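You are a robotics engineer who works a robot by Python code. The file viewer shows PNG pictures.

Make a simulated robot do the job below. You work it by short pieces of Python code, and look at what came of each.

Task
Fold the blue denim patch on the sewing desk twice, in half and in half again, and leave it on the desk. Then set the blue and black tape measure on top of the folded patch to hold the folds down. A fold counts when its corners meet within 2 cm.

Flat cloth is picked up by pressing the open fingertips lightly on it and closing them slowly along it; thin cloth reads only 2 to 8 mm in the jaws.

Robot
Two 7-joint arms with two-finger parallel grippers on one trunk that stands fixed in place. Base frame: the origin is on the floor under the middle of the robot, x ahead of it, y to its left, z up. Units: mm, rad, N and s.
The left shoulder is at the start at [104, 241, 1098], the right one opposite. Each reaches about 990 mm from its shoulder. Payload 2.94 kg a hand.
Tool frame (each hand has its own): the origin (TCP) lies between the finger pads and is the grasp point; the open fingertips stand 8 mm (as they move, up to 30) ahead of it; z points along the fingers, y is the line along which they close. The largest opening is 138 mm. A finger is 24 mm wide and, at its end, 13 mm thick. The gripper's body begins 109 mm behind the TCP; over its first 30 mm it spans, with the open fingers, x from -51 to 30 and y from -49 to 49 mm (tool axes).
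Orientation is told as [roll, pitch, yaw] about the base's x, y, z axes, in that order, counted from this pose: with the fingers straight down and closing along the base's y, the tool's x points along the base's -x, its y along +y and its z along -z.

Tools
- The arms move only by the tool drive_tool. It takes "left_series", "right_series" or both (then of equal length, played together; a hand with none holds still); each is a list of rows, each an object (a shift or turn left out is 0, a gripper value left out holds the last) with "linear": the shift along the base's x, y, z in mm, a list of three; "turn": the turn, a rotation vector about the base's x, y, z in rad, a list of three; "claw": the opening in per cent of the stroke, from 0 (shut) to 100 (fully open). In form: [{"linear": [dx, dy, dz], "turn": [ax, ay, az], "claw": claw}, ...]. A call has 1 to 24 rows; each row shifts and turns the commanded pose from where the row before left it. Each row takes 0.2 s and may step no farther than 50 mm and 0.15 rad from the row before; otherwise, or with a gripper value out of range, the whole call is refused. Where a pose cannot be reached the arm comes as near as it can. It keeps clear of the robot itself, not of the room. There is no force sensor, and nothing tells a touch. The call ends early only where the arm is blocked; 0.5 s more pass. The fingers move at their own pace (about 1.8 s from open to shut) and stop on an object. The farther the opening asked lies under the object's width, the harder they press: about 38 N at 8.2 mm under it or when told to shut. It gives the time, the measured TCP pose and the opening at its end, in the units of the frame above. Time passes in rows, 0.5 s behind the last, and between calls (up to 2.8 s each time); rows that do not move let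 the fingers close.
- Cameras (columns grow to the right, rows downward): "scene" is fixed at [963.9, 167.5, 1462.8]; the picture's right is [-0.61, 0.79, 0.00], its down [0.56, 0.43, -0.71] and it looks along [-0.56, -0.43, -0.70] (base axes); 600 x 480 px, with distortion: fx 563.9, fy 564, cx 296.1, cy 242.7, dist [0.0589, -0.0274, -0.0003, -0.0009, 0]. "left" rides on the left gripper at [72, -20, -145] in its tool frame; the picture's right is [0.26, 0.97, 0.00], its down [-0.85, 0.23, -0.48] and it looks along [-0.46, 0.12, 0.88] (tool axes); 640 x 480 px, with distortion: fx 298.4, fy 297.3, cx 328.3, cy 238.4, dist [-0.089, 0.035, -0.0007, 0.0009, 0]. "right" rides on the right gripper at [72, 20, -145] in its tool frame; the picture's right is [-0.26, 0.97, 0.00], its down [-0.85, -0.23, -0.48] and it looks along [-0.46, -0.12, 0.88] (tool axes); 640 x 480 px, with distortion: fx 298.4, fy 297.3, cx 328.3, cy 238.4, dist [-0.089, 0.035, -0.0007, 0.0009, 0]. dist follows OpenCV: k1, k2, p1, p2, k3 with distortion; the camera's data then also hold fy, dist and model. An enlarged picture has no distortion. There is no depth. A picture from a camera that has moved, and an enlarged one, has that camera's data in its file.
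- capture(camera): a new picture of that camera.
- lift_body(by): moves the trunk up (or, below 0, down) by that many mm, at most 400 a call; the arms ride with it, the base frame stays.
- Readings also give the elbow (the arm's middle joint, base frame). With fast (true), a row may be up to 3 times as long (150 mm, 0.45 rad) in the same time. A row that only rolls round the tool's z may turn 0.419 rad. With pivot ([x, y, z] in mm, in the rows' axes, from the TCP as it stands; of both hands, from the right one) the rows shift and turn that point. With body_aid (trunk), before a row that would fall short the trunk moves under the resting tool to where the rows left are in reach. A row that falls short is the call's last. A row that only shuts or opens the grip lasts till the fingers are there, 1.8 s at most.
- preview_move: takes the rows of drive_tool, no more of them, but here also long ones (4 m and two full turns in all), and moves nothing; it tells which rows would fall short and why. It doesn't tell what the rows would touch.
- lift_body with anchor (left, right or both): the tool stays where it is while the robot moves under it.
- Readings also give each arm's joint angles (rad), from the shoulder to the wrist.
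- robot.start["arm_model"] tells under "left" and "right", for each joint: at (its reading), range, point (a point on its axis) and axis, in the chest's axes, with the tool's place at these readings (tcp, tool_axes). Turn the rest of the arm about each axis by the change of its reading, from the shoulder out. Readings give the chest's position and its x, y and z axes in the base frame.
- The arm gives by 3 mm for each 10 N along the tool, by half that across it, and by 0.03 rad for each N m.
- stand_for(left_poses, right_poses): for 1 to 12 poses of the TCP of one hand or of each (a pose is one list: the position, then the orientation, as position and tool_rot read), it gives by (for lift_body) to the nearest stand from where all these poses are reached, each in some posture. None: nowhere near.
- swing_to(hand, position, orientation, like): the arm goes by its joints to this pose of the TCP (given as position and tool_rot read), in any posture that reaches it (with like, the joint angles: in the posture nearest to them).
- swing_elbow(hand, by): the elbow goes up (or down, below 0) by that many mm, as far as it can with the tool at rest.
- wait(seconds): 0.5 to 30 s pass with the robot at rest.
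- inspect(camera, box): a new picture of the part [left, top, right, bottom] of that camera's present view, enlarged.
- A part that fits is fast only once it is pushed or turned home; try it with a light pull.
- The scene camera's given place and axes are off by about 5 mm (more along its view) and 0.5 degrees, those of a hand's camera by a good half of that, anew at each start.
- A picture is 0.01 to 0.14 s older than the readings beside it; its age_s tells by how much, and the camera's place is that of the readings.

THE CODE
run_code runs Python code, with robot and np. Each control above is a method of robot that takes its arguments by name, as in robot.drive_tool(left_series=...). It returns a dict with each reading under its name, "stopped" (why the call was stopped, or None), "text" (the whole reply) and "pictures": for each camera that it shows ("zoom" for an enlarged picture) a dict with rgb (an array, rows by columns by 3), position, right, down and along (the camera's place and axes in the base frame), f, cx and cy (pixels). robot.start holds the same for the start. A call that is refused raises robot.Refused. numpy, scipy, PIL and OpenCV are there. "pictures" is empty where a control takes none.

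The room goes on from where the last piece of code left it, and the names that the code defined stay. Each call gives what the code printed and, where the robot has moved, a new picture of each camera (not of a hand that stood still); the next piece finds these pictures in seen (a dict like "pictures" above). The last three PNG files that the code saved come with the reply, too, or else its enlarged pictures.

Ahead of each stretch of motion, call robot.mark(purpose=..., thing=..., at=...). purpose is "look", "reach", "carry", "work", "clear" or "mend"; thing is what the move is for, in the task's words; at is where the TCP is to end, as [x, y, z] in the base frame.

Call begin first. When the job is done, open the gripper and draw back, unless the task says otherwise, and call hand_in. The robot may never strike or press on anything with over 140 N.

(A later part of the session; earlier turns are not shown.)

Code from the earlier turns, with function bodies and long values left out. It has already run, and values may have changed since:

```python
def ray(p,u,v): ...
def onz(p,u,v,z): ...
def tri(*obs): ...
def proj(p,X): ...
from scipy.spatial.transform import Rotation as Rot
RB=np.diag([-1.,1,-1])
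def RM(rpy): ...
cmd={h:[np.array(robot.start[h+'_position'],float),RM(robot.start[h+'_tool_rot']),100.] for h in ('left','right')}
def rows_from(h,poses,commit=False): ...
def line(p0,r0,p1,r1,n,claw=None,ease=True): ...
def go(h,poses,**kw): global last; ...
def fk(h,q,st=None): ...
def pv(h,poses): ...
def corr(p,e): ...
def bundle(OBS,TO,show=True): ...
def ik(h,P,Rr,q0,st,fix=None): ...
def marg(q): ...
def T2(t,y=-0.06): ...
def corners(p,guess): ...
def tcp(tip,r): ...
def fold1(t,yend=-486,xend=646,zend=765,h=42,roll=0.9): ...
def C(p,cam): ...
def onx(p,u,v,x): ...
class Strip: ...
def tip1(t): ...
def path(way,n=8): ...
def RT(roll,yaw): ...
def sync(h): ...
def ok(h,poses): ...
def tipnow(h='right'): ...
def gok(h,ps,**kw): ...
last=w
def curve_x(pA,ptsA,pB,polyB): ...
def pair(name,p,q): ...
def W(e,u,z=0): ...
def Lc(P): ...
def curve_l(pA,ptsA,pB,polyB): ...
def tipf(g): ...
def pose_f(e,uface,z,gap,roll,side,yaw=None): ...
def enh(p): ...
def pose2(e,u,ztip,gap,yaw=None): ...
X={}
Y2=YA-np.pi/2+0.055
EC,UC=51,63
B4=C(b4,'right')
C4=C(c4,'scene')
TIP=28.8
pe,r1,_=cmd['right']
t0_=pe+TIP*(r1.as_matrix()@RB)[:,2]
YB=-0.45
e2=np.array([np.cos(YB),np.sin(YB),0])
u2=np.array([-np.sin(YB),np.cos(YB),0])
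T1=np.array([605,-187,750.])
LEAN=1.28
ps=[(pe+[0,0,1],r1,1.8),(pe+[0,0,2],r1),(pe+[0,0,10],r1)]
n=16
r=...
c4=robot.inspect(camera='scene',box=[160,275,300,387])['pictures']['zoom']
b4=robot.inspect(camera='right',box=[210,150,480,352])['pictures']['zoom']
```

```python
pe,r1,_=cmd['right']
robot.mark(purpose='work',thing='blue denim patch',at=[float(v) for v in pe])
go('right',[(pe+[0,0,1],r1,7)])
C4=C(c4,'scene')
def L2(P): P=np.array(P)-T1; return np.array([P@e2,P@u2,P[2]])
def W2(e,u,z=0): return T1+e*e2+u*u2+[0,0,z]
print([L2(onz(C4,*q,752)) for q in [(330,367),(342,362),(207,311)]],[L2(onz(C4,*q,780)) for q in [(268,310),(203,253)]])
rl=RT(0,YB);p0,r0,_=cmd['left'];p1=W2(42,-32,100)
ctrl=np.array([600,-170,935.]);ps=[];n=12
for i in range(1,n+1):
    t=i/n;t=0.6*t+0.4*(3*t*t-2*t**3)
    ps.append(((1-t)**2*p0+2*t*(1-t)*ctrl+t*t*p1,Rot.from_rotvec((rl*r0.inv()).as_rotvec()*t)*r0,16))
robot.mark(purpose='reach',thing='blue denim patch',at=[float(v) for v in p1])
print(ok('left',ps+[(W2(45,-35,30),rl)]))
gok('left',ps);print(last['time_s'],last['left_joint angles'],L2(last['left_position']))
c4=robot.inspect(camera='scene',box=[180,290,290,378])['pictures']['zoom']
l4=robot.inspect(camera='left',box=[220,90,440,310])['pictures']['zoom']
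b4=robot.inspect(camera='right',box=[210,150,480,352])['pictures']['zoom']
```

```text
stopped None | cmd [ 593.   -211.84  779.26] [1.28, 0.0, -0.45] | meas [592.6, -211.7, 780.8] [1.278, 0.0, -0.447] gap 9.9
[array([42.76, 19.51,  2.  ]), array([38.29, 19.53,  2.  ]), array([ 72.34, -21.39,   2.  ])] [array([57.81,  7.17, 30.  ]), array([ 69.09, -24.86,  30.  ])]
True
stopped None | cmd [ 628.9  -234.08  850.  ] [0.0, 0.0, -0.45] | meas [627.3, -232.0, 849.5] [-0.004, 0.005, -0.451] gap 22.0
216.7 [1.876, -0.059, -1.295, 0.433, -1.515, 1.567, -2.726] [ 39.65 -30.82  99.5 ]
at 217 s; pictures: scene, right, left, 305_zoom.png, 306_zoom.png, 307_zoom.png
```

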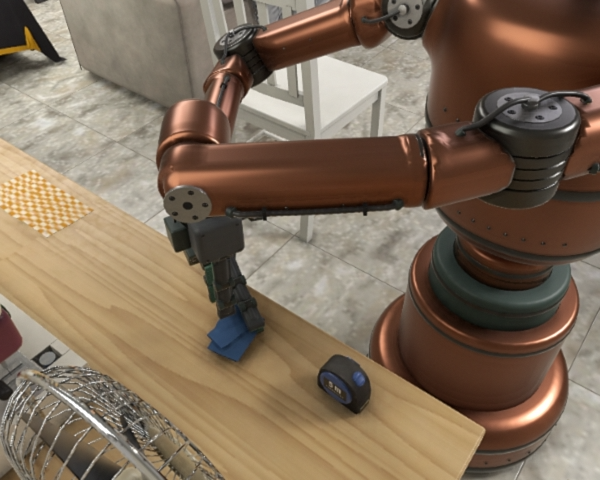

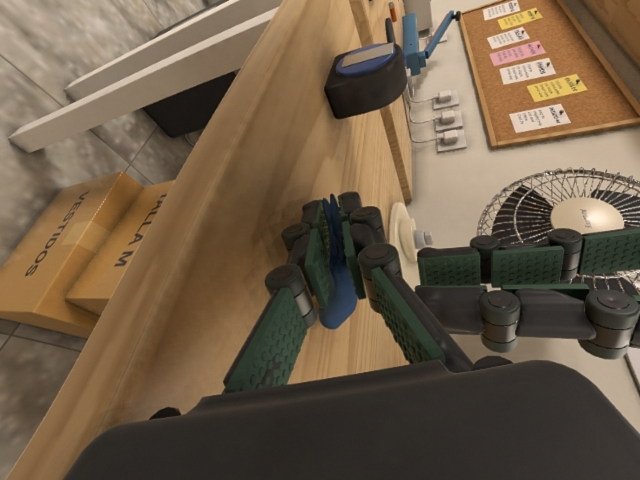

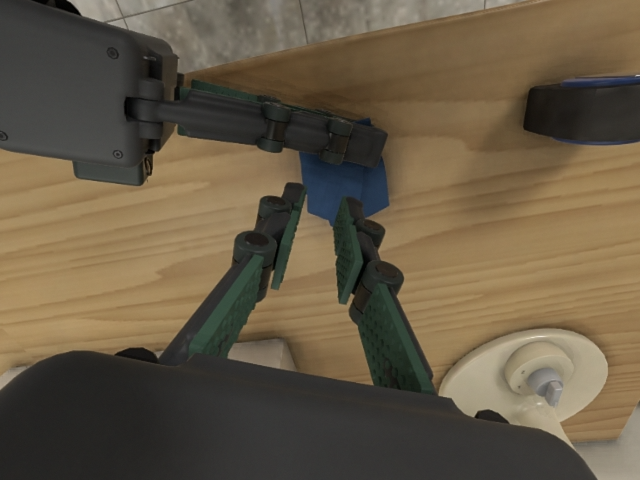

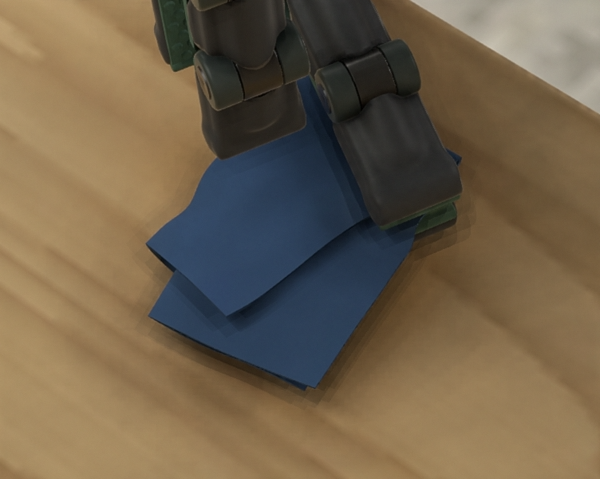

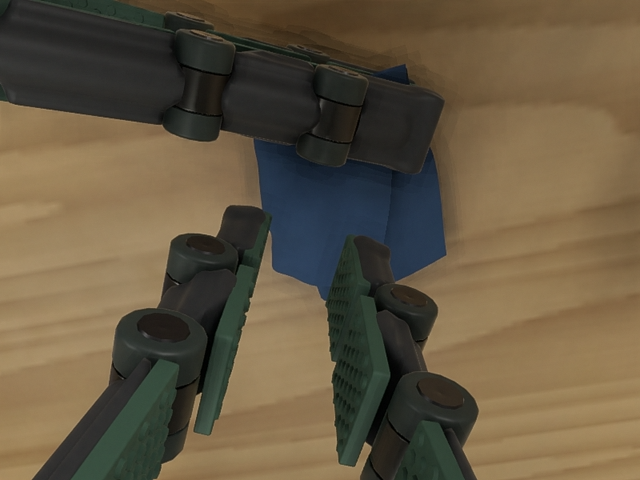

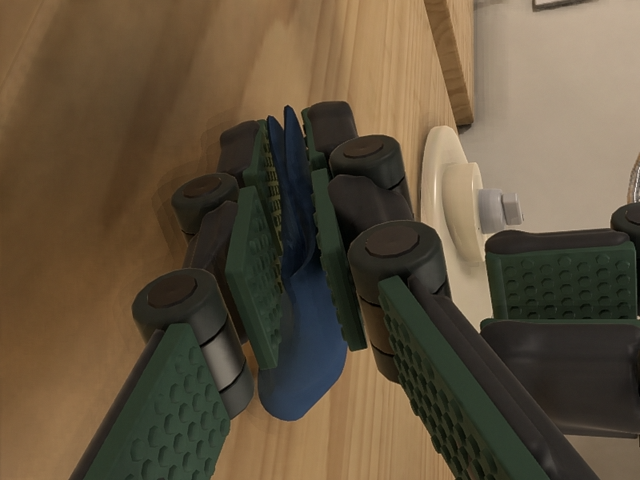

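```python
C4=C(c4,'scene');L4=C(l4,'left');B4=C(b4,'right')
for nme,ob in [('low corner',[(L4,445,255),(C4,316,387)]),('low left',[(L4,325,302),(C4,148,315)]),('up left',[(L4,272,268),(C4,146,244)]),('up left2',[(L4,325,302),(C4,146,244)]),('tube end',[(L4,405,64),(C4,462,158)]),('tube end2',[(L4,405,64),(B4,287,106)])]:
    X[nme],er=tri(*ob);print(nme,L2(X[nme]),er)
for z in (760,770,780,790,800):
    P_=onz(C4,230,315,z);Q_=onz(C4,146,244,z);print(z,L2(P_),proj(L4,P_),L2(Q_),proj(L4,Q_),proj(B4,Q_))
l5=robot.inspect(camera='left',box=[290,130,410,250])['pictures']['zoom']
c5=robot.inspect(camera='scene',box=[200,305,275,365])['pictures']['zoom']
```

```text
low corner [44.56 25.99 11.37] [1.1, 1.1]
low left [ 76.4  -14.49  13.52] [0.8, 0.8]
up left [ 68.39 -38.6   11.31] [0.9, 0.9]
up left2 [ 69.44 -19.12  34.46] [2.4, 2.4]
tube end [-18.16 -14.82  25.89] [0.6, 0.6]
tube end2 [-18.37 -15.51  30.17] [0.6, 0.6]
760 [55.4  -6.18 10.  ] [360.79 256.14] [ 67.53 -38.82  10.  ] [273.94 263.14] [277.42 427.71]
770 [57.07  0.67 20.  ] [378.01 274.16] [ 69.02 -31.5   20.  ] [289.78 281.15] [317.94 412.98]
780 [58.73  7.53 30.  ] [396.28 293.27] [ 70.52 -24.18  30.  ] [306.58 300.25] [357.34 398.66]
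790 [60.4  14.38 40.  ] [415.69 313.57] [ 72.01 -16.86  40.  ] [324.43 320.55] [395.66 384.73]
800 [62.06 21.24 50.  ] [436.35 335.19] [73.5  -9.54 50.  ] [343.42 342.15] [432.95 371.18]
at 217 s; pictures: 309_zoom.png, 310_zoom.png
```

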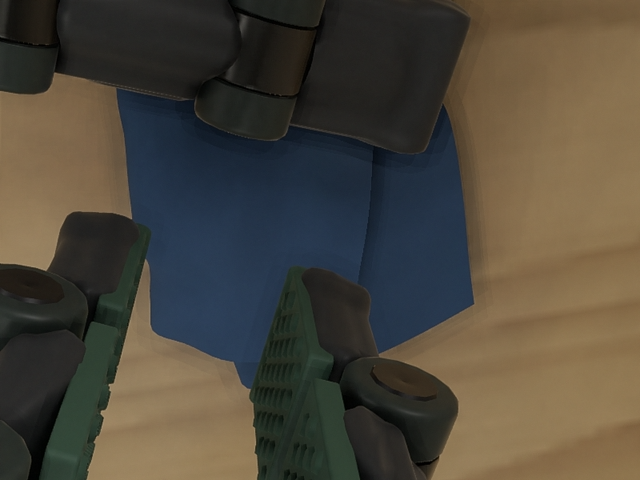

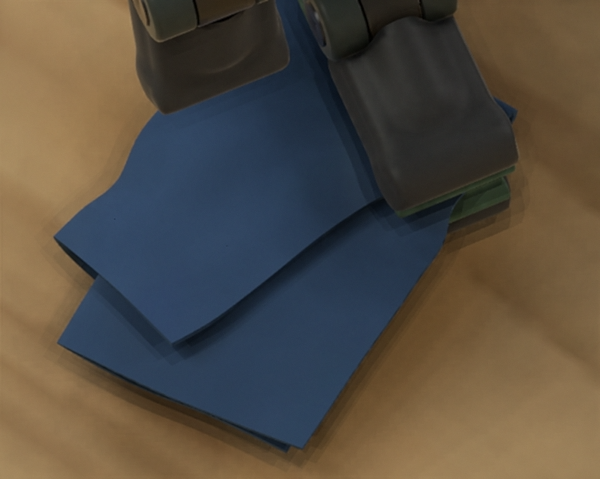

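```python
YS=YB+0.38;d3=np.array([np.cos(YS),np.sin(YS),0]);n3=np.array([-np.sin(YS),np.cos(YS),0])
def W3(d,n,z=0): return T1+d*d3+n*n3+[0,0,z]
def L3_(P): P=np.array(P)-T1; return np.array([P@d3,P@n3,P[2]])
def poseL(d,n,z,g,yaw=None): return W3(d,n,z+tipf(g)),RT(0,YS if yaw is None else yaw),g/1.38
ps=[poseL(d,n,z,g,y) for d,n,z,g,y in [(29,-40,71,38,-0.37),(33,-35,68,54,-0.26),(36,-31,62,70,-0.15),(39,-28.5,52,84,YS),(40,-28,38,84,YS),(40,-28,22,84,YS),(40,-28,9,84,YS),(40,-28,2,84,YS)]]
robot.mark(purpose='mend',thing='blue denim patch',at=[float(v) for v in ps[-1][0]])
pe,r1,_=cmd['right']
pr=[(pe,r1)]*6+[(pe+[0,0,1],r1,10.5),(pe+[0,0,2],r1)]
t=robot.preview_move(left_series=rows_from('left',ps),right_series=rows_from('right',pr))['text'].split('\n')[0];print(t)
def go2(pl,pr):
    global last
    last=robot.drive_tool(left_series=rows_from('left',pl),right_series=rows_from('right',pr));rows_from('left',pl,True);rows_from('right',pr,True)
    print(last['stopped'],last['time_s'],'L',cmd['left'][0],last['left_position'],last['left_finger_gap'],'R',cmd['right'][0],last['right_position'],last['right_finger_gap'])
if 'every row' in t: go2(ps,pr)
c4=robot.inspect(camera='scene',box=[180,290,290,378])['pictures']['zoom']
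l4=robot.inspect(camera='left',box=[220,110,440,275])['pictures']['zoom']
b4=robot.inspect(camera='right',box=[210,150,480,352])['pictures']['zoom']
```

```text
every row is in reach
None 218.8 L [ 642.94 -217.73  777.35] [642.9, -215.4, 776.6] 84.6 R [ 593.   -211.84  781.26] [592.4, -212.7, 781.8] 14.3
at 219 s; pictures: scene, right, left, 313_zoom.png, 314_zoom.png, 315_zoom.png
```

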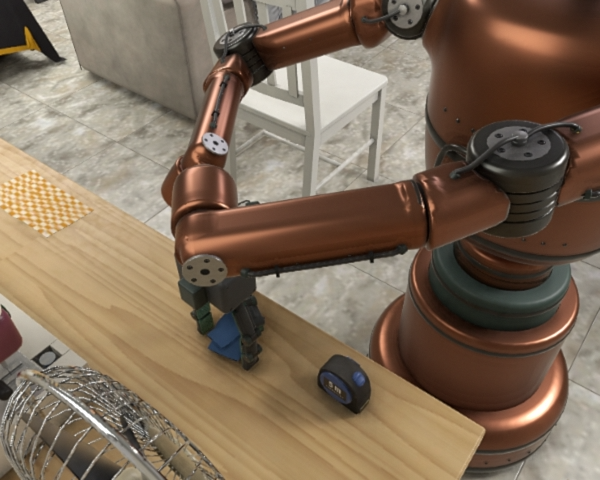

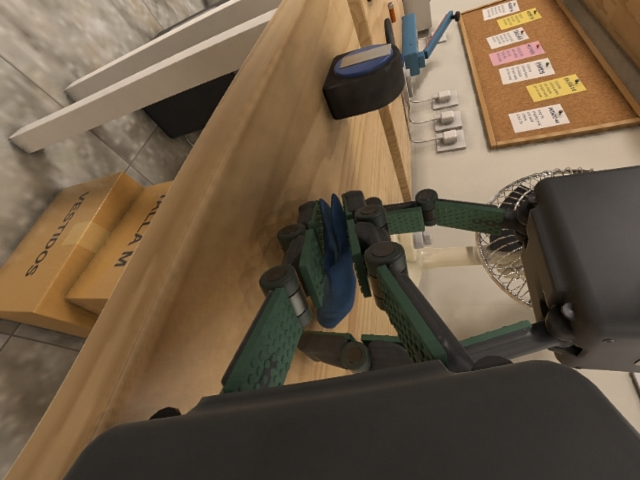

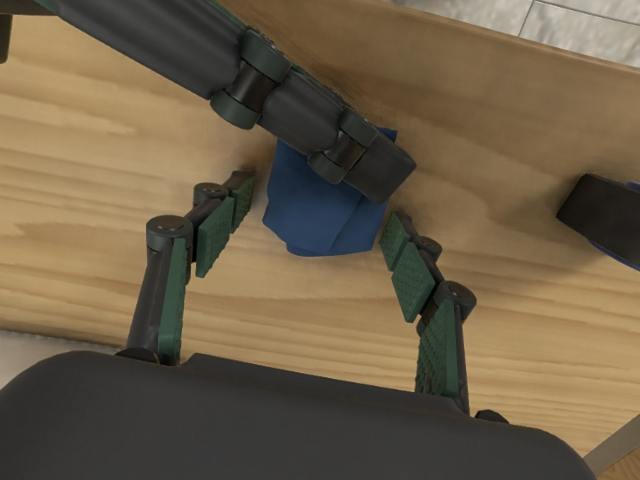

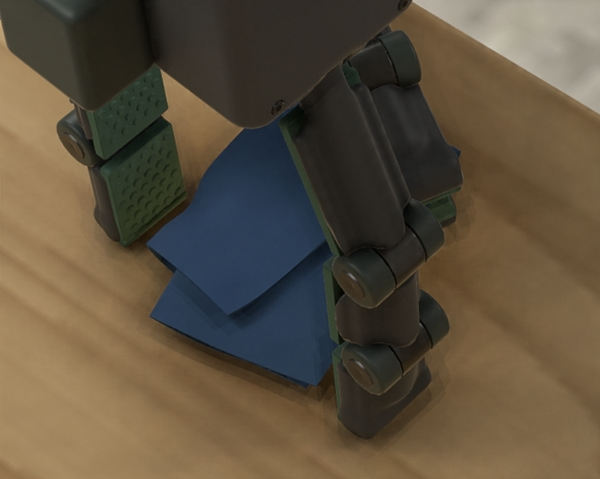

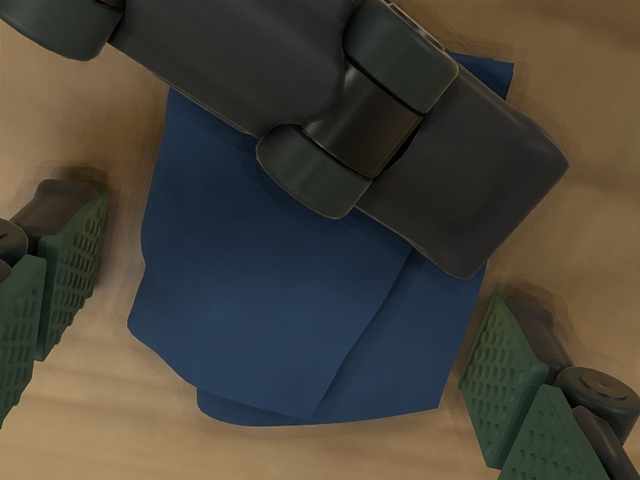

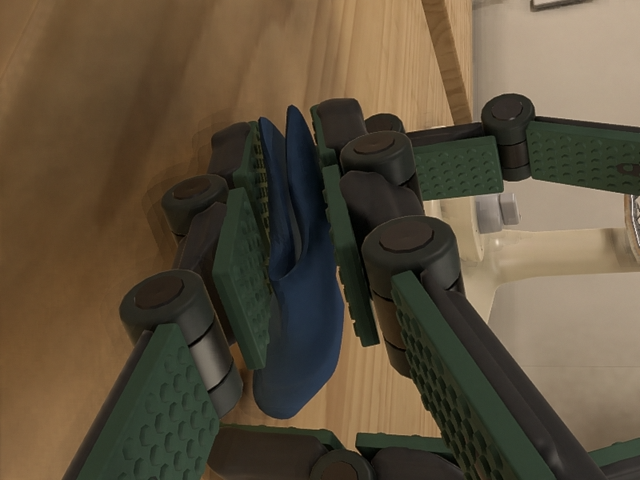

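```python
ps=[poseL(40,-28,1.5,g) for g in (78,72,66,60)]
gok('left',ps);print(last['time_s'])
c4=robot.inspect(camera='scene',box=[180,290,290,378])['pictures']['zoom']
l4=robot.inspect(camera='left',box=[220,110,440,275])['pictures']['zoom']
b4=robot.inspect(camera='right',box=[210,150,480,352])['pictures']['zoom']
```

```text
stopped None | cmd [ 642.94 -217.73  780.18] [0.0, 0.0, -0.07] | meas [643.1, -215.5, 780.6] [0.001, 0.005, -0.071] gap 59.6
229.9
at 230 s; pictures: scene, left, 319_zoom.png, 320_zoom.png, 321_zoom.png
```

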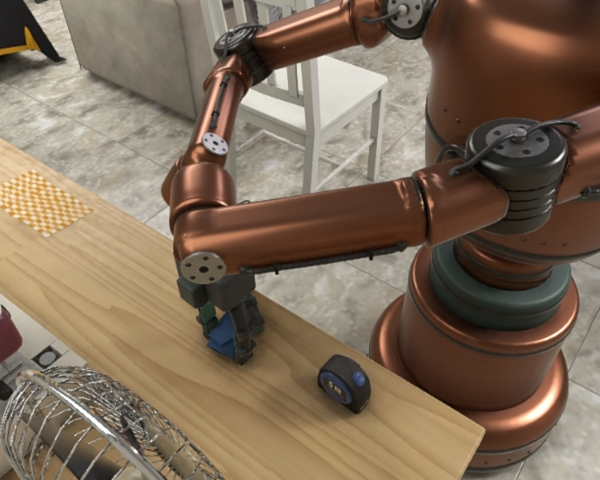

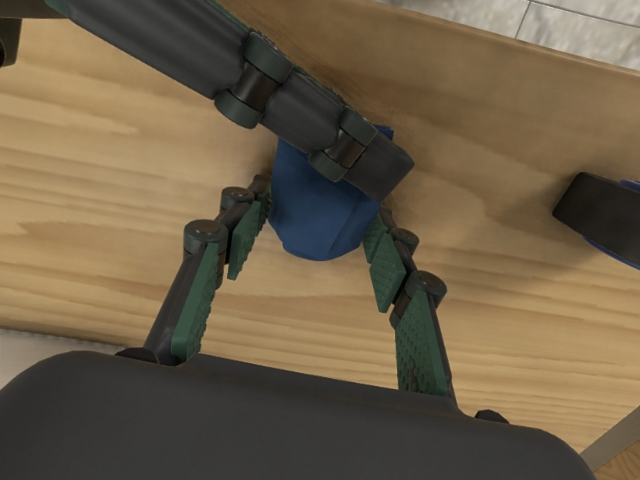

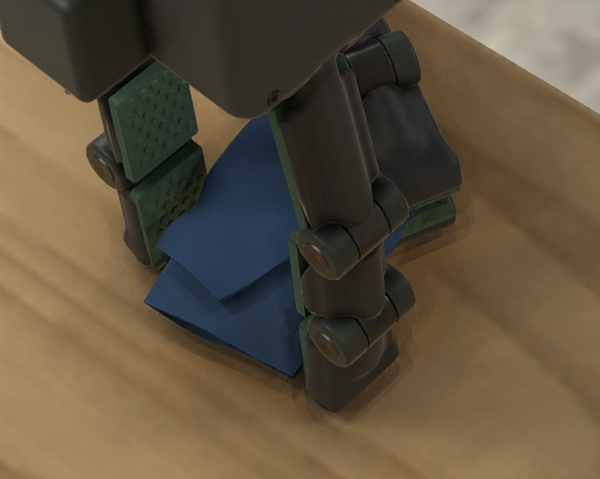

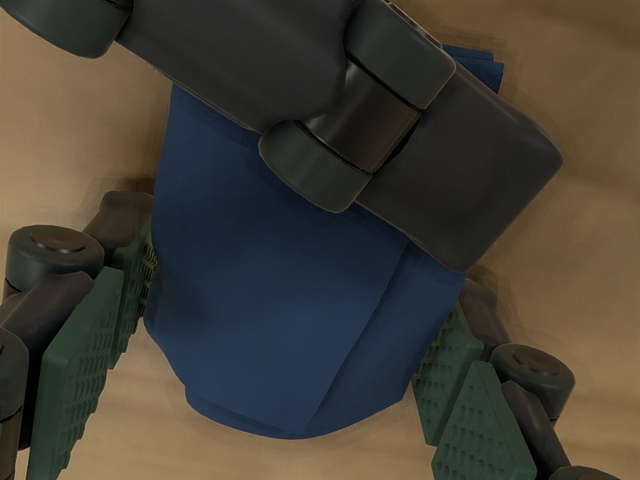

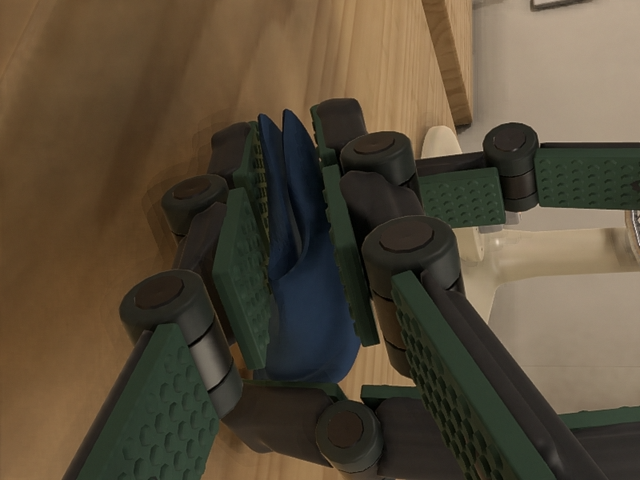

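```python
C4=C(c4,'scene');L4=C(l4,'left');B4=C(b4,'right')
for nme,ob in [('outer up corner',[(L4,306,432),(C4,220,300)]),('inner corner',[(L4,402,398),(C4,296,376)]),('inner crease end',[(L4,187,403),(C4,145,302)]),('outer fold end',[(L4,146,325),(C4,157,248)]),('tube end up',[(L4,503,64),(B4,287,108)]),('tube end low',[(L4,492,53),(B4,262,114)])]:
    X[nme],er=tri(*ob);print(nme,L3_(X[nme]),er)
o,r=ray(B4,278,280)
for z in (775,780,785,790): print(z,L3_(o+r*(z-o[2])/r[2]))
print('outer fold',[L3_(onz(L4,*q,775)) for q in [(172,85),(160,170),(152,240)]])
print('outer side',[L3_(onz(L4,*q,775)) for q in [(410,243),(380,300),(340,370)]])
print('inner side',[L3_(onz(L4,*q,765)) for q in [(465,272),(430,345),(402,398)]])
b5=robot.inspect(camera='right',box=[290,180,380,345])['pictures']['zoom']
```

```text
outer up corner [ 56.02 -21.31  29.55] [0.8, 0.8]
inner corner [52.35  0.57 11.12] [1.6, 1.6]
inner crease end [ 64.06 -45.57  14.89] [1.6, 1.6]
outer fold end [ 48.88 -57.69  12.72] [1.6, 1.6]
tube end up [-21.83  -8.52  31.52] [1.5, 1.5]
tube end low [-22.33  -9.55  25.2 ] [1.3, 1.3]
775 [  3.45 -40.2   25.  ]
780 [ -6.55 -46.55  30.  ]
785 [-16.55 -52.9   35.  ]
790 [-26.55 -59.24  40.  ]
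outer fold [array([ -2.21, -61.41,  25.  ]), array([ 12.76, -60.78,  25.  ]), array([ 26.11, -59.86,  25.  ])]
outer side [array([ 14.04, -13.21,  25.  ]), array([ 26.55, -15.18,  25.  ]), array([ 43.32, -18.41,  25.  ])]
inner side [array([20.06,  1.6 , 15.  ]), array([37.58,  0.11, 15.  ]), array([51.47, -1.61, 15.  ])]
at 230 s; pictures: 323_zoom.png
```

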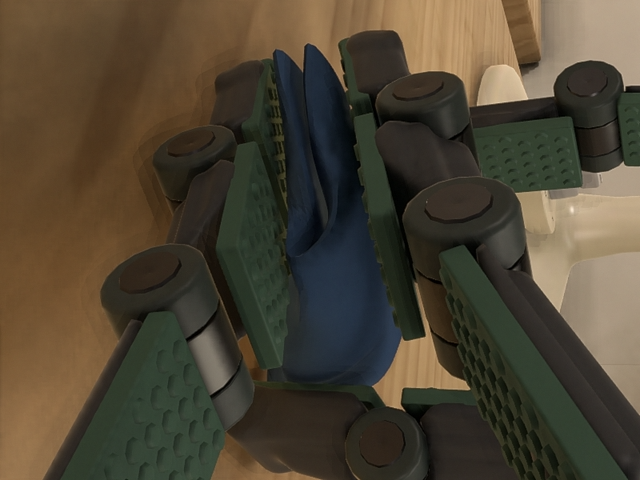

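```python
ps=[poseL(40,-28,3,68),poseL(40,-29,12,76),poseL(39,-31,22,76),poseL(38,-38,25,74),poseL(37,-43,21,74),poseL(37,-43,11,74),poseL(37,-43,4,74),poseL(37,-43,0.5,74)]
robot.mark(purpose='work',thing='blue denim patch',at=[float(v) for v in ps[-1][0]])
gok('left',ps);print(last['time_s'],L3_(last['left_position']))
c4=robot.inspect(camera='scene',box=[180,290,290,378])['pictures']['zoom']
l4=robot.inspect(camera='left',box=[220,110,440,275])['pictures']['zoom']
b4=robot.inspect(camera='right',box=[210,150,480,352])['pictures']['zoom']
```

```text
stopped None | cmd [ 638.9  -232.48  777.5 ] [0.0, 0.0, -0.07] | meas [638.1, -230.2, 779.6] [0.003, -0.006, -0.072] gap 74.5
232.5 [ 36.04 -40.78  29.6 ]
at 232 s; pictures: scene, left, 326_zoom.png, 327_zoom.png, 328_zoom.png
```

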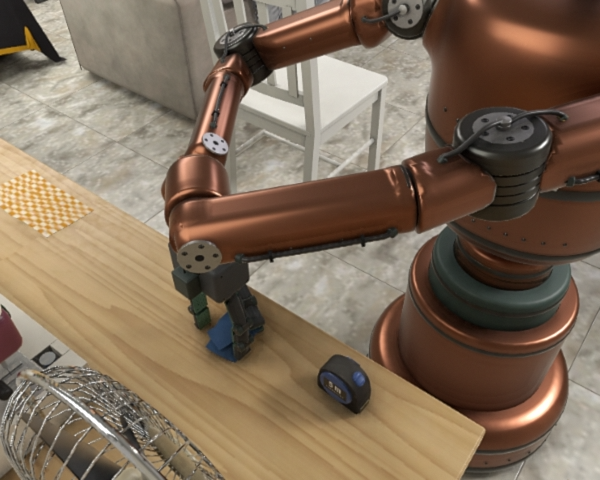

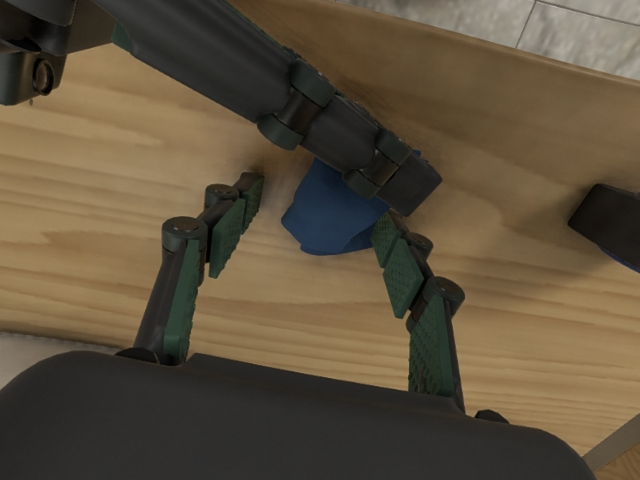

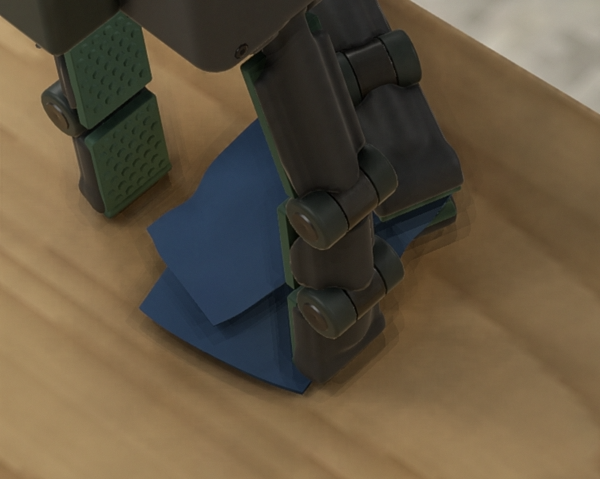

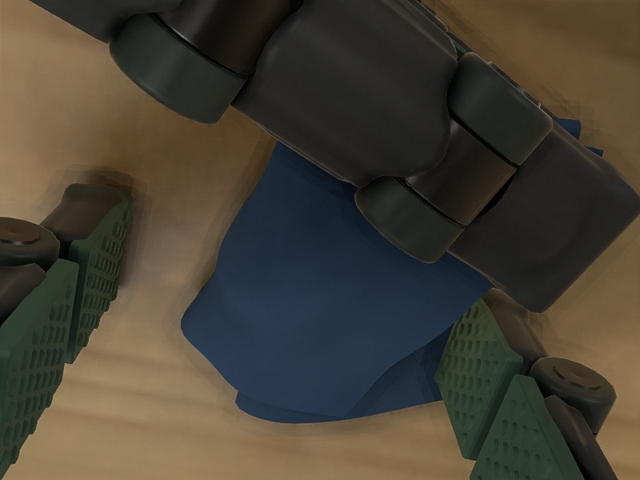

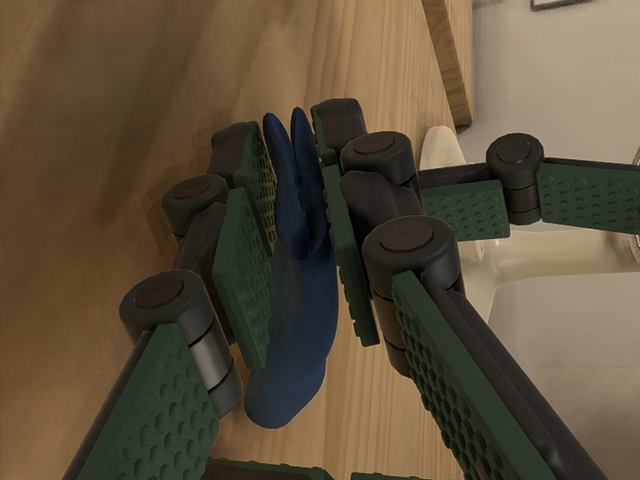

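```python
pe,r1,_=cmd['right']
ps=[(pe-d3*d+[0,0,z],r1,c_) for d,z,c_ in [(3,2,13.5),(11,2,None),(23,2,None),(36,3,None),(48,6,None),(58,14,None),(63,24,None)]]
robot.mark(purpose='clear',thing='blue denim patch',at=[float(v) for v in ps[-1][0]])
gok('right',ps);print(last['time_s'],L3_(last['left_position']),L3_(tipnow()))
robot.wait(seconds=0.5)
c4=robot.inspect(camera='scene',box=[180,290,290,378])['pictures']['zoom']
l4=robot.inspect(camera='left',box=[220,100,460,280])['pictures']['zoom']
b4=robot.inspect(camera='right',box=[220,200,420,350])['pictures']['zoom']
```

```text
stopped None | cmd [ 530.15 -207.44  805.26] [1.28, 0.0, -0.45] | meas [530.1, -207.6, 806.5] [1.278, 0.0, -0.45] gap 18.8
234.3 [ 36.03 -40.58  29.4 ] [-63.05  -0.18  48.19]
at 235 s; pictures: scene, right, 333_zoom.png, 334_zoom.png, 335_zoom.png
```

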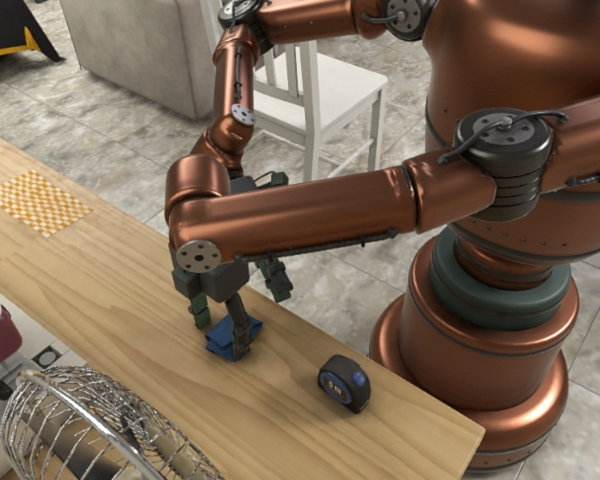

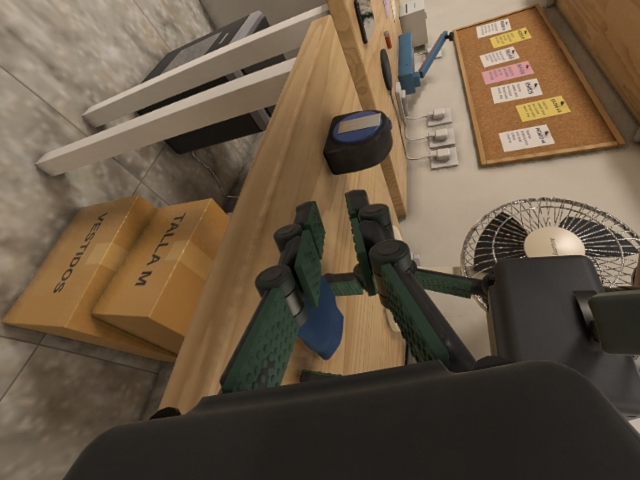

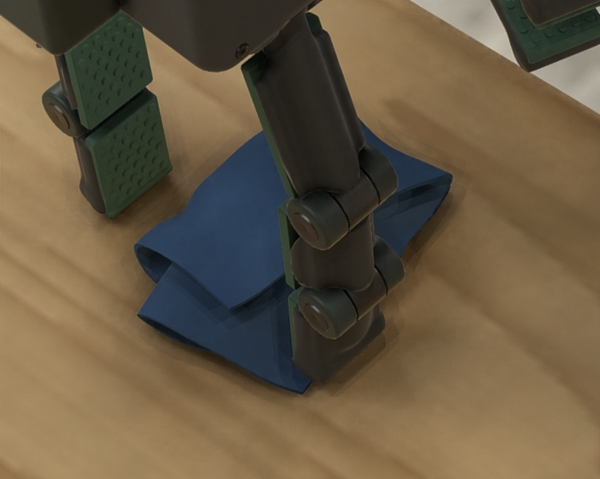

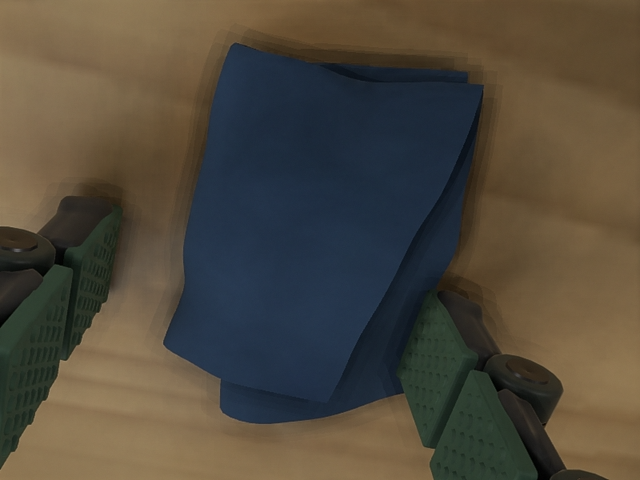

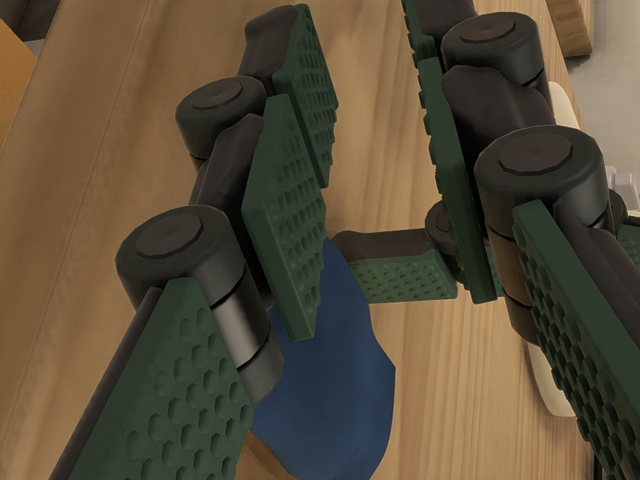

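```python
C4=C(c4,'scene');L4=C(l4,'left');B4=C(b4,'right')
for nme,ob in [('outer up corner',[(L4,328,402),(C4,232,310)]),('outer up corner R',[(L4,328,402),(B4,395,368)]),('inner crease end',[(L4,220,408),(C4,138,315)]),('outer fold end',[(L4,163,343),(C4,135,248)]),('tube end up',[(L4,483,85),(C4,452,174)]),('tube end low',[(L4,467,72),(C4,448,192)])]:
    X[nme],er=tri(*ob);print(nme,L3_(X[nme]),er)
print('inner corners',L3_(onz(C4,308,385,756)),L3_(onz(C4,304,393,753)))
print('outer fold',[L3_(onz(L4,*q,762)) for q in [(235,44),(208,130),(185,240),(183,285),(163,343)]])
print('outer side',[L3_(onz(L4,*q,768)) for q in [(483,85),(450,175),(410,250),(370,320),(328,402)]])
print('front side',[L3_(onz(L4,*q,757)) for q in [(475,150),(460,240),(440,285)]])
c5=robot.inspect(camera='scene',box=[198,318,258,366])['pictures']['zoom']
```

```text
outer up corner [ 51.76 -22.95  18.64] [1.0, 1.0]
outer up corner R [ 51.64 -21.97  18.78] [1.9, 1.9]
inner crease end [ 65.83 -46.53   9.31] [0.9, 0.9]
outer fold end [ 51.43 -63.69   9.51] [1.0, 1.0]
tube end up [-23.5  -13.01  11.97] [0.8, 0.8]
tube end low [-23.8  -14.8    1.89] [0.2, 0.2]
inner corners [49.18  3.62  6.  ] [50.44  3.03  3.  ]
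outer fold [array([-17.23, -63.14,  12.  ]), array([  0.14, -64.71,  12.  ]), array([ 24.52, -64.52,  12.  ]), array([ 35.09, -62.81,  12.  ]), array([ 50.77, -64.42,  12.  ])]
outer side [array([-23.36, -15.15,  18.  ]), array([ -5.38, -15.02,  18.  ]), array([ 11.93, -17.49,  18.  ]), array([ 29.84, -20.59,  18.  ]), array([ 52.83, -23.51,  18.  ])]
front side [array([-9.68, -8.72,  7.  ]), array([10.06, -4.42,  7.  ]), array([21.6 , -4.91,  7.  ])]
at 235 s; pictures: 337_zoom.png
```

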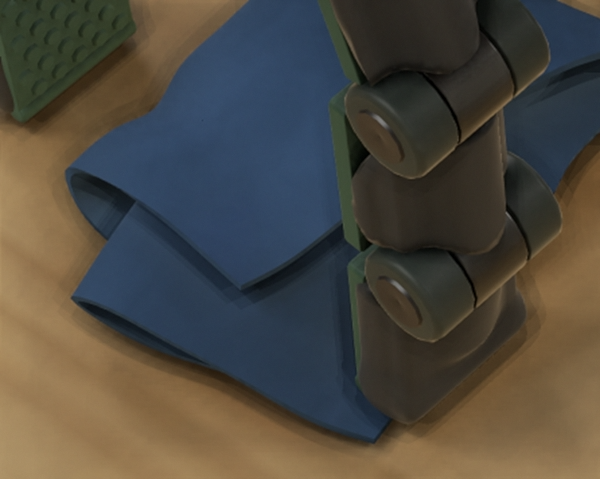

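```python
def poseF(d,nface,z,g,roll,side=1):
    r=RT(roll,YS);M=r.as_matrix()@RB
    return W3(d,nface,z)-tipf(g)*M[:,2]-side*g/2*M[:,1],r,g/1.38
ps=[poseF(37,-6,10,74,-0.03),poseF(38,-6,22,74,-0.1),poseF(39,-6,24,62,-0.18),poseF(40,-6.5,22,50,-0.22),poseF(40,-6.5,15,46.5,-0.22),poseF(40,-6.5,7,46.5,-0.22),poseF(40,-6.5,2,46.5,-0.22)]
ps+=[poseF(40,-6.5,1.5,g,ro) for g,ro in [(42,-0.21),(37.5,-0.2),(33,-0.185),(28.5,-0.17)]]
robot.mark(purpose='work',thing='blue denim patch',at=[float(v) for v in ps[-1][0]])
gok('left',ps);print(last['time_s'],L3_(last['left_position']),L3_(cmd['left'][0]))
c4=robot.inspect(camera='scene',box=[180,290,290,378])['pictures']['zoom']
l4=robot.inspect(camera='left',box=[220,100,460,280])['pictures']['zoom']
b4=robot.inspect(camera='right',box=[260,240,420,380])['pictures']['zoom']
```

```text
stopped None | cmd [ 643.82 -205.23  783.46] [-0.17, 0.0, -0.07] | meas [643.2, -204.7, 785.1] [-0.172, -0.002, -0.07] gap 27.7
237.3 [ 39.34 -14.98  35.1 ] [ 40.   -15.47  33.46]
at 237 s; pictures: scene, left, 340_zoom.png, 341_zoom.png, 342_zoom.png
```

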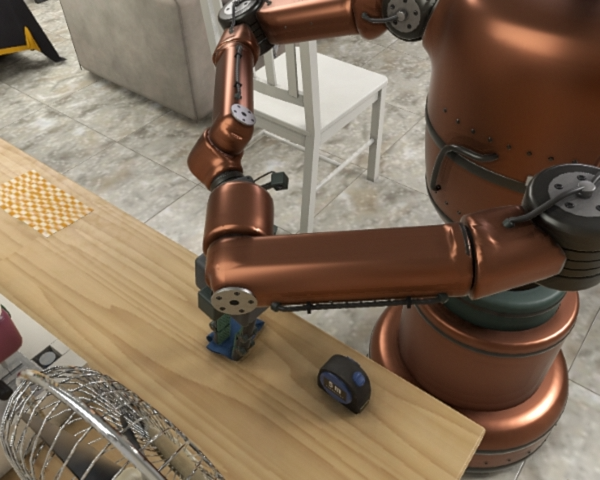

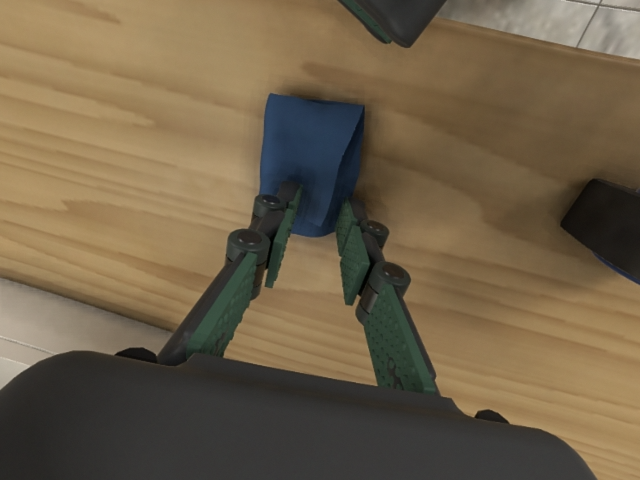

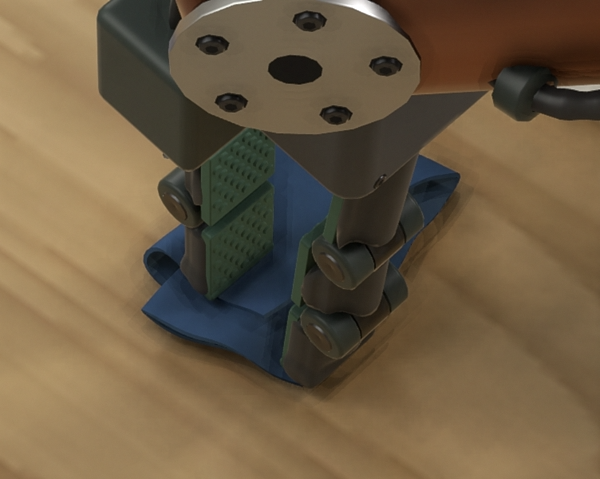

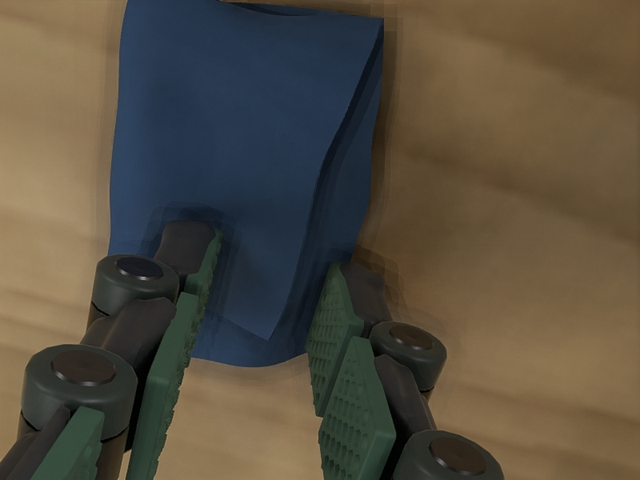

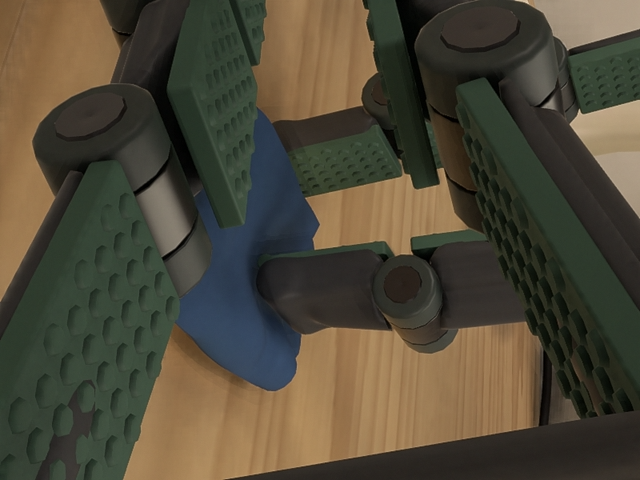

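```python
C4=C(c4,'scene');L4=C(l4,'left');B4=C(b4,'right')
for nme,ob in [('outer up corner',[(L4,268,339),(B4,319,227)]),('outer up corner S',[(L4,268,339),(C4,258,315)]),('tube end up',[(L4,383,17),(C4,460,176)])]:
    X[nme],er=tri(*ob);print(nme,L3_(X[nme]),er)
print('inner corners',L3_(onz(C4,303,387,753)),'inner crease end',L3_(onz(C4,141,310,760)),'outer fold end',L3_(onz(C4,144,256,761)))
print('outer fold',[L3_(onz(L4,*q,762)) for q in [(126,5),(118,100),(110,190),(110,250)]])
print('outer side',[L3_(onz(L4,*q,765)) for q in [(383,17),(350,100),(318,180),(295,270),(268,339)]])
print('front side',[L3_(onz(L4,*q,757)) for q in [(382,80),(372,180),(352,255)]])
```

```text
outer up corner [ 43.66 -16.54  17.67] [1.7, 1.7]
outer up corner S [ 46.13 -18.06  14.67] [0.2, 0.2]
tube end up [-27.59 -14.15   6.29] [0.8, 0.8]
inner corners [49.29  1.47  3.  ] inner crease end [ 64.05 -45.79  10.  ] outer fold end [ 51.82 -57.88  11.  ]
outer fold [array([-15.05, -65.9 ,  12.  ]), array([  3.92, -64.37,  12.  ]), array([ 23.94, -62.85,  12.  ]), array([ 38.14, -60.48,  12.  ])]
outer side [array([-27.41, -14.3 ,  15.  ]), array([-11.01, -15.82,  15.  ]), array([  6.47, -17.46,  15.  ]), array([ 27.46, -16.7 ,  15.  ]), array([ 46.07, -18.19,  15.  ])]
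front side [array([-15.65, -11.02,   7.  ]), array([ 4.76, -6.48,  7.  ]), array([22.59, -5.46,  7.  ])]
at 237 s; pictures: none, as the robot has not moved
```

```python
ps=[poseF(40,-6.5,1.5,28,-0.11),poseF(40,-6.5,1,28,-0.065),poseF(40,-6.5,1,24,-0.07),poseF(40,-6.5,1,20.3,-0.075),poseF(40,-6.5,1,16.6,-0.08)]
ps[0]=ps[0][:2];ps[1]=ps[1][:2]
gok('left',ps);print(last['time_s'],L3_(last['left_position']),L3_(cmd['left'][0]))
c4=robot.inspect(camera='scene',box=[180,290,290,378])['pictures']['zoom']
l4=robot.inspect(camera='left',box=[220,80,460,260])['pictures']['zoom']
b4=robot.inspect(camera='right',box=[260,240,420,380])['pictures']['zoom']
```

```text
stopped None | cmd [ 644.03 -202.18  781.17] [-0.08, 0.0, -0.07] | meas [643.2, -200.9, 783.0] [-0.081, -0.002, -0.071] gap 15.9
238.7 [ 39.08 -11.19  33.  ] [ 40.   -12.41  31.17]
at 239 s; pictures: scene, left, 346_zoom.png, 347_zoom.png, 348_zoom.png
```

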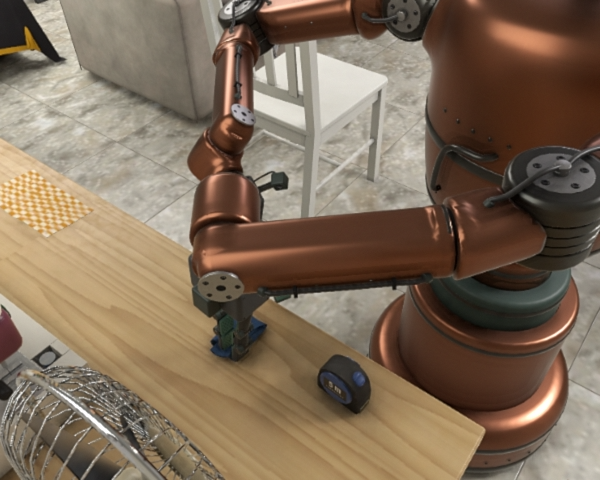

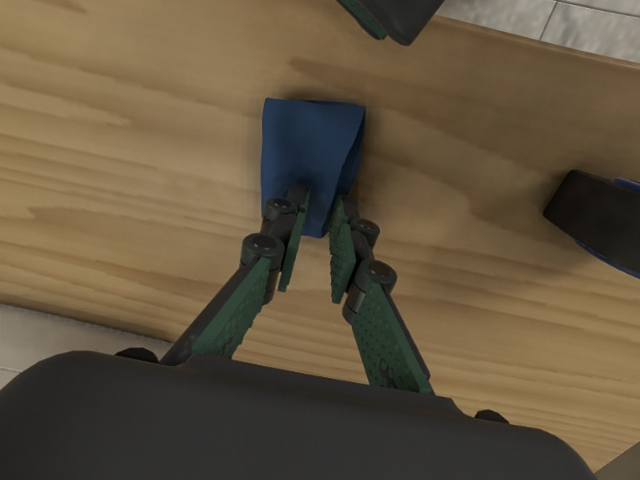

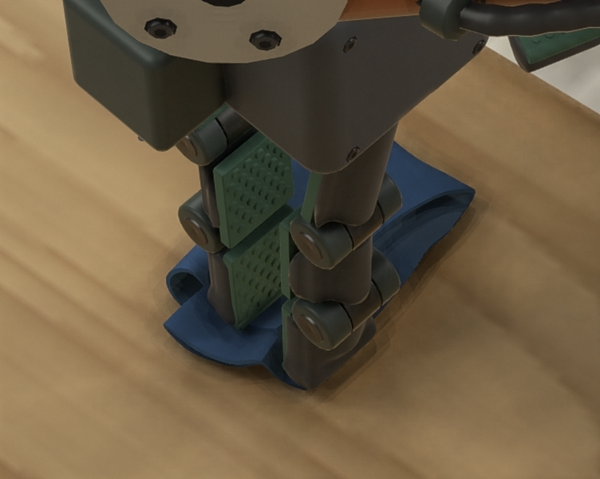

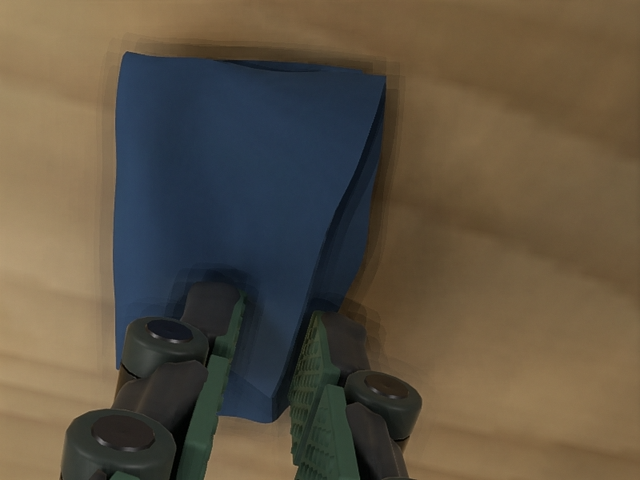

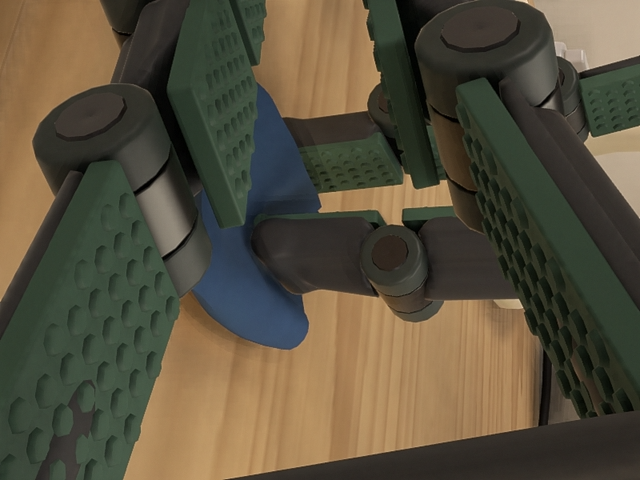

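```python
pl,rl,_=cmd['left'];pe,r1,_=cmd['right']
YC=YS+0.3+np.pi/2
ps=[(pl+[0,0,8],rl),(pl+[0,0,24],rl)]
p0=pl+[0,0,24];p1=W3(18,-14,42+tipf(50));r2=RT(0,YC);n=14
for i in range(1,n+1):
    t=i/n;s=0.8*t+0.2*(3*t*t-2*t**3)
    ps.append((p0+(p1-p0)*s+[0,0,10*np.sin(np.pi*t**0.7)],Rot.from_rotvec((r2*rl.inv()).as_rotvec()*s)*rl,50/1.38 if i>2 else None))
pr=line(pe,r1,pe+[-35,-75,55],RT(0.9,-0.4),8);pr+=[pr[-1]]*(len(ps)-len(pr))
t=robot.preview_move(left_series=rows_from('left',ps),right_series=rows_from('right',pr))['text'].split('\n')[0];print(t)
robot.mark(purpose='mend',thing='blue denim patch',at=[float(v) for v in p1])
if 'every row' in t: go2(ps,pr)
c4=robot.inspect(camera='scene',box=[180,290,290,378])['pictures']['zoom']
l4=robot.inspect(camera='left',box=[230,90,430,240])['pictures']['zoom']
b4=robot.inspect(camera='right',box=[260,200,420,340])['pictures']['zoom']
```

```text
every row is in reach
None 242.4 L [ 621.98 -202.22  821.46] [621.3, -199.7, 821.3] 50.1 R [ 495.15 -282.44  860.26] [496.3, -281.0, 861.2] 18.8
at 242 s; pictures: scene, right, left, 352_zoom.png, 353_zoom.png, 354_zoom.png
```

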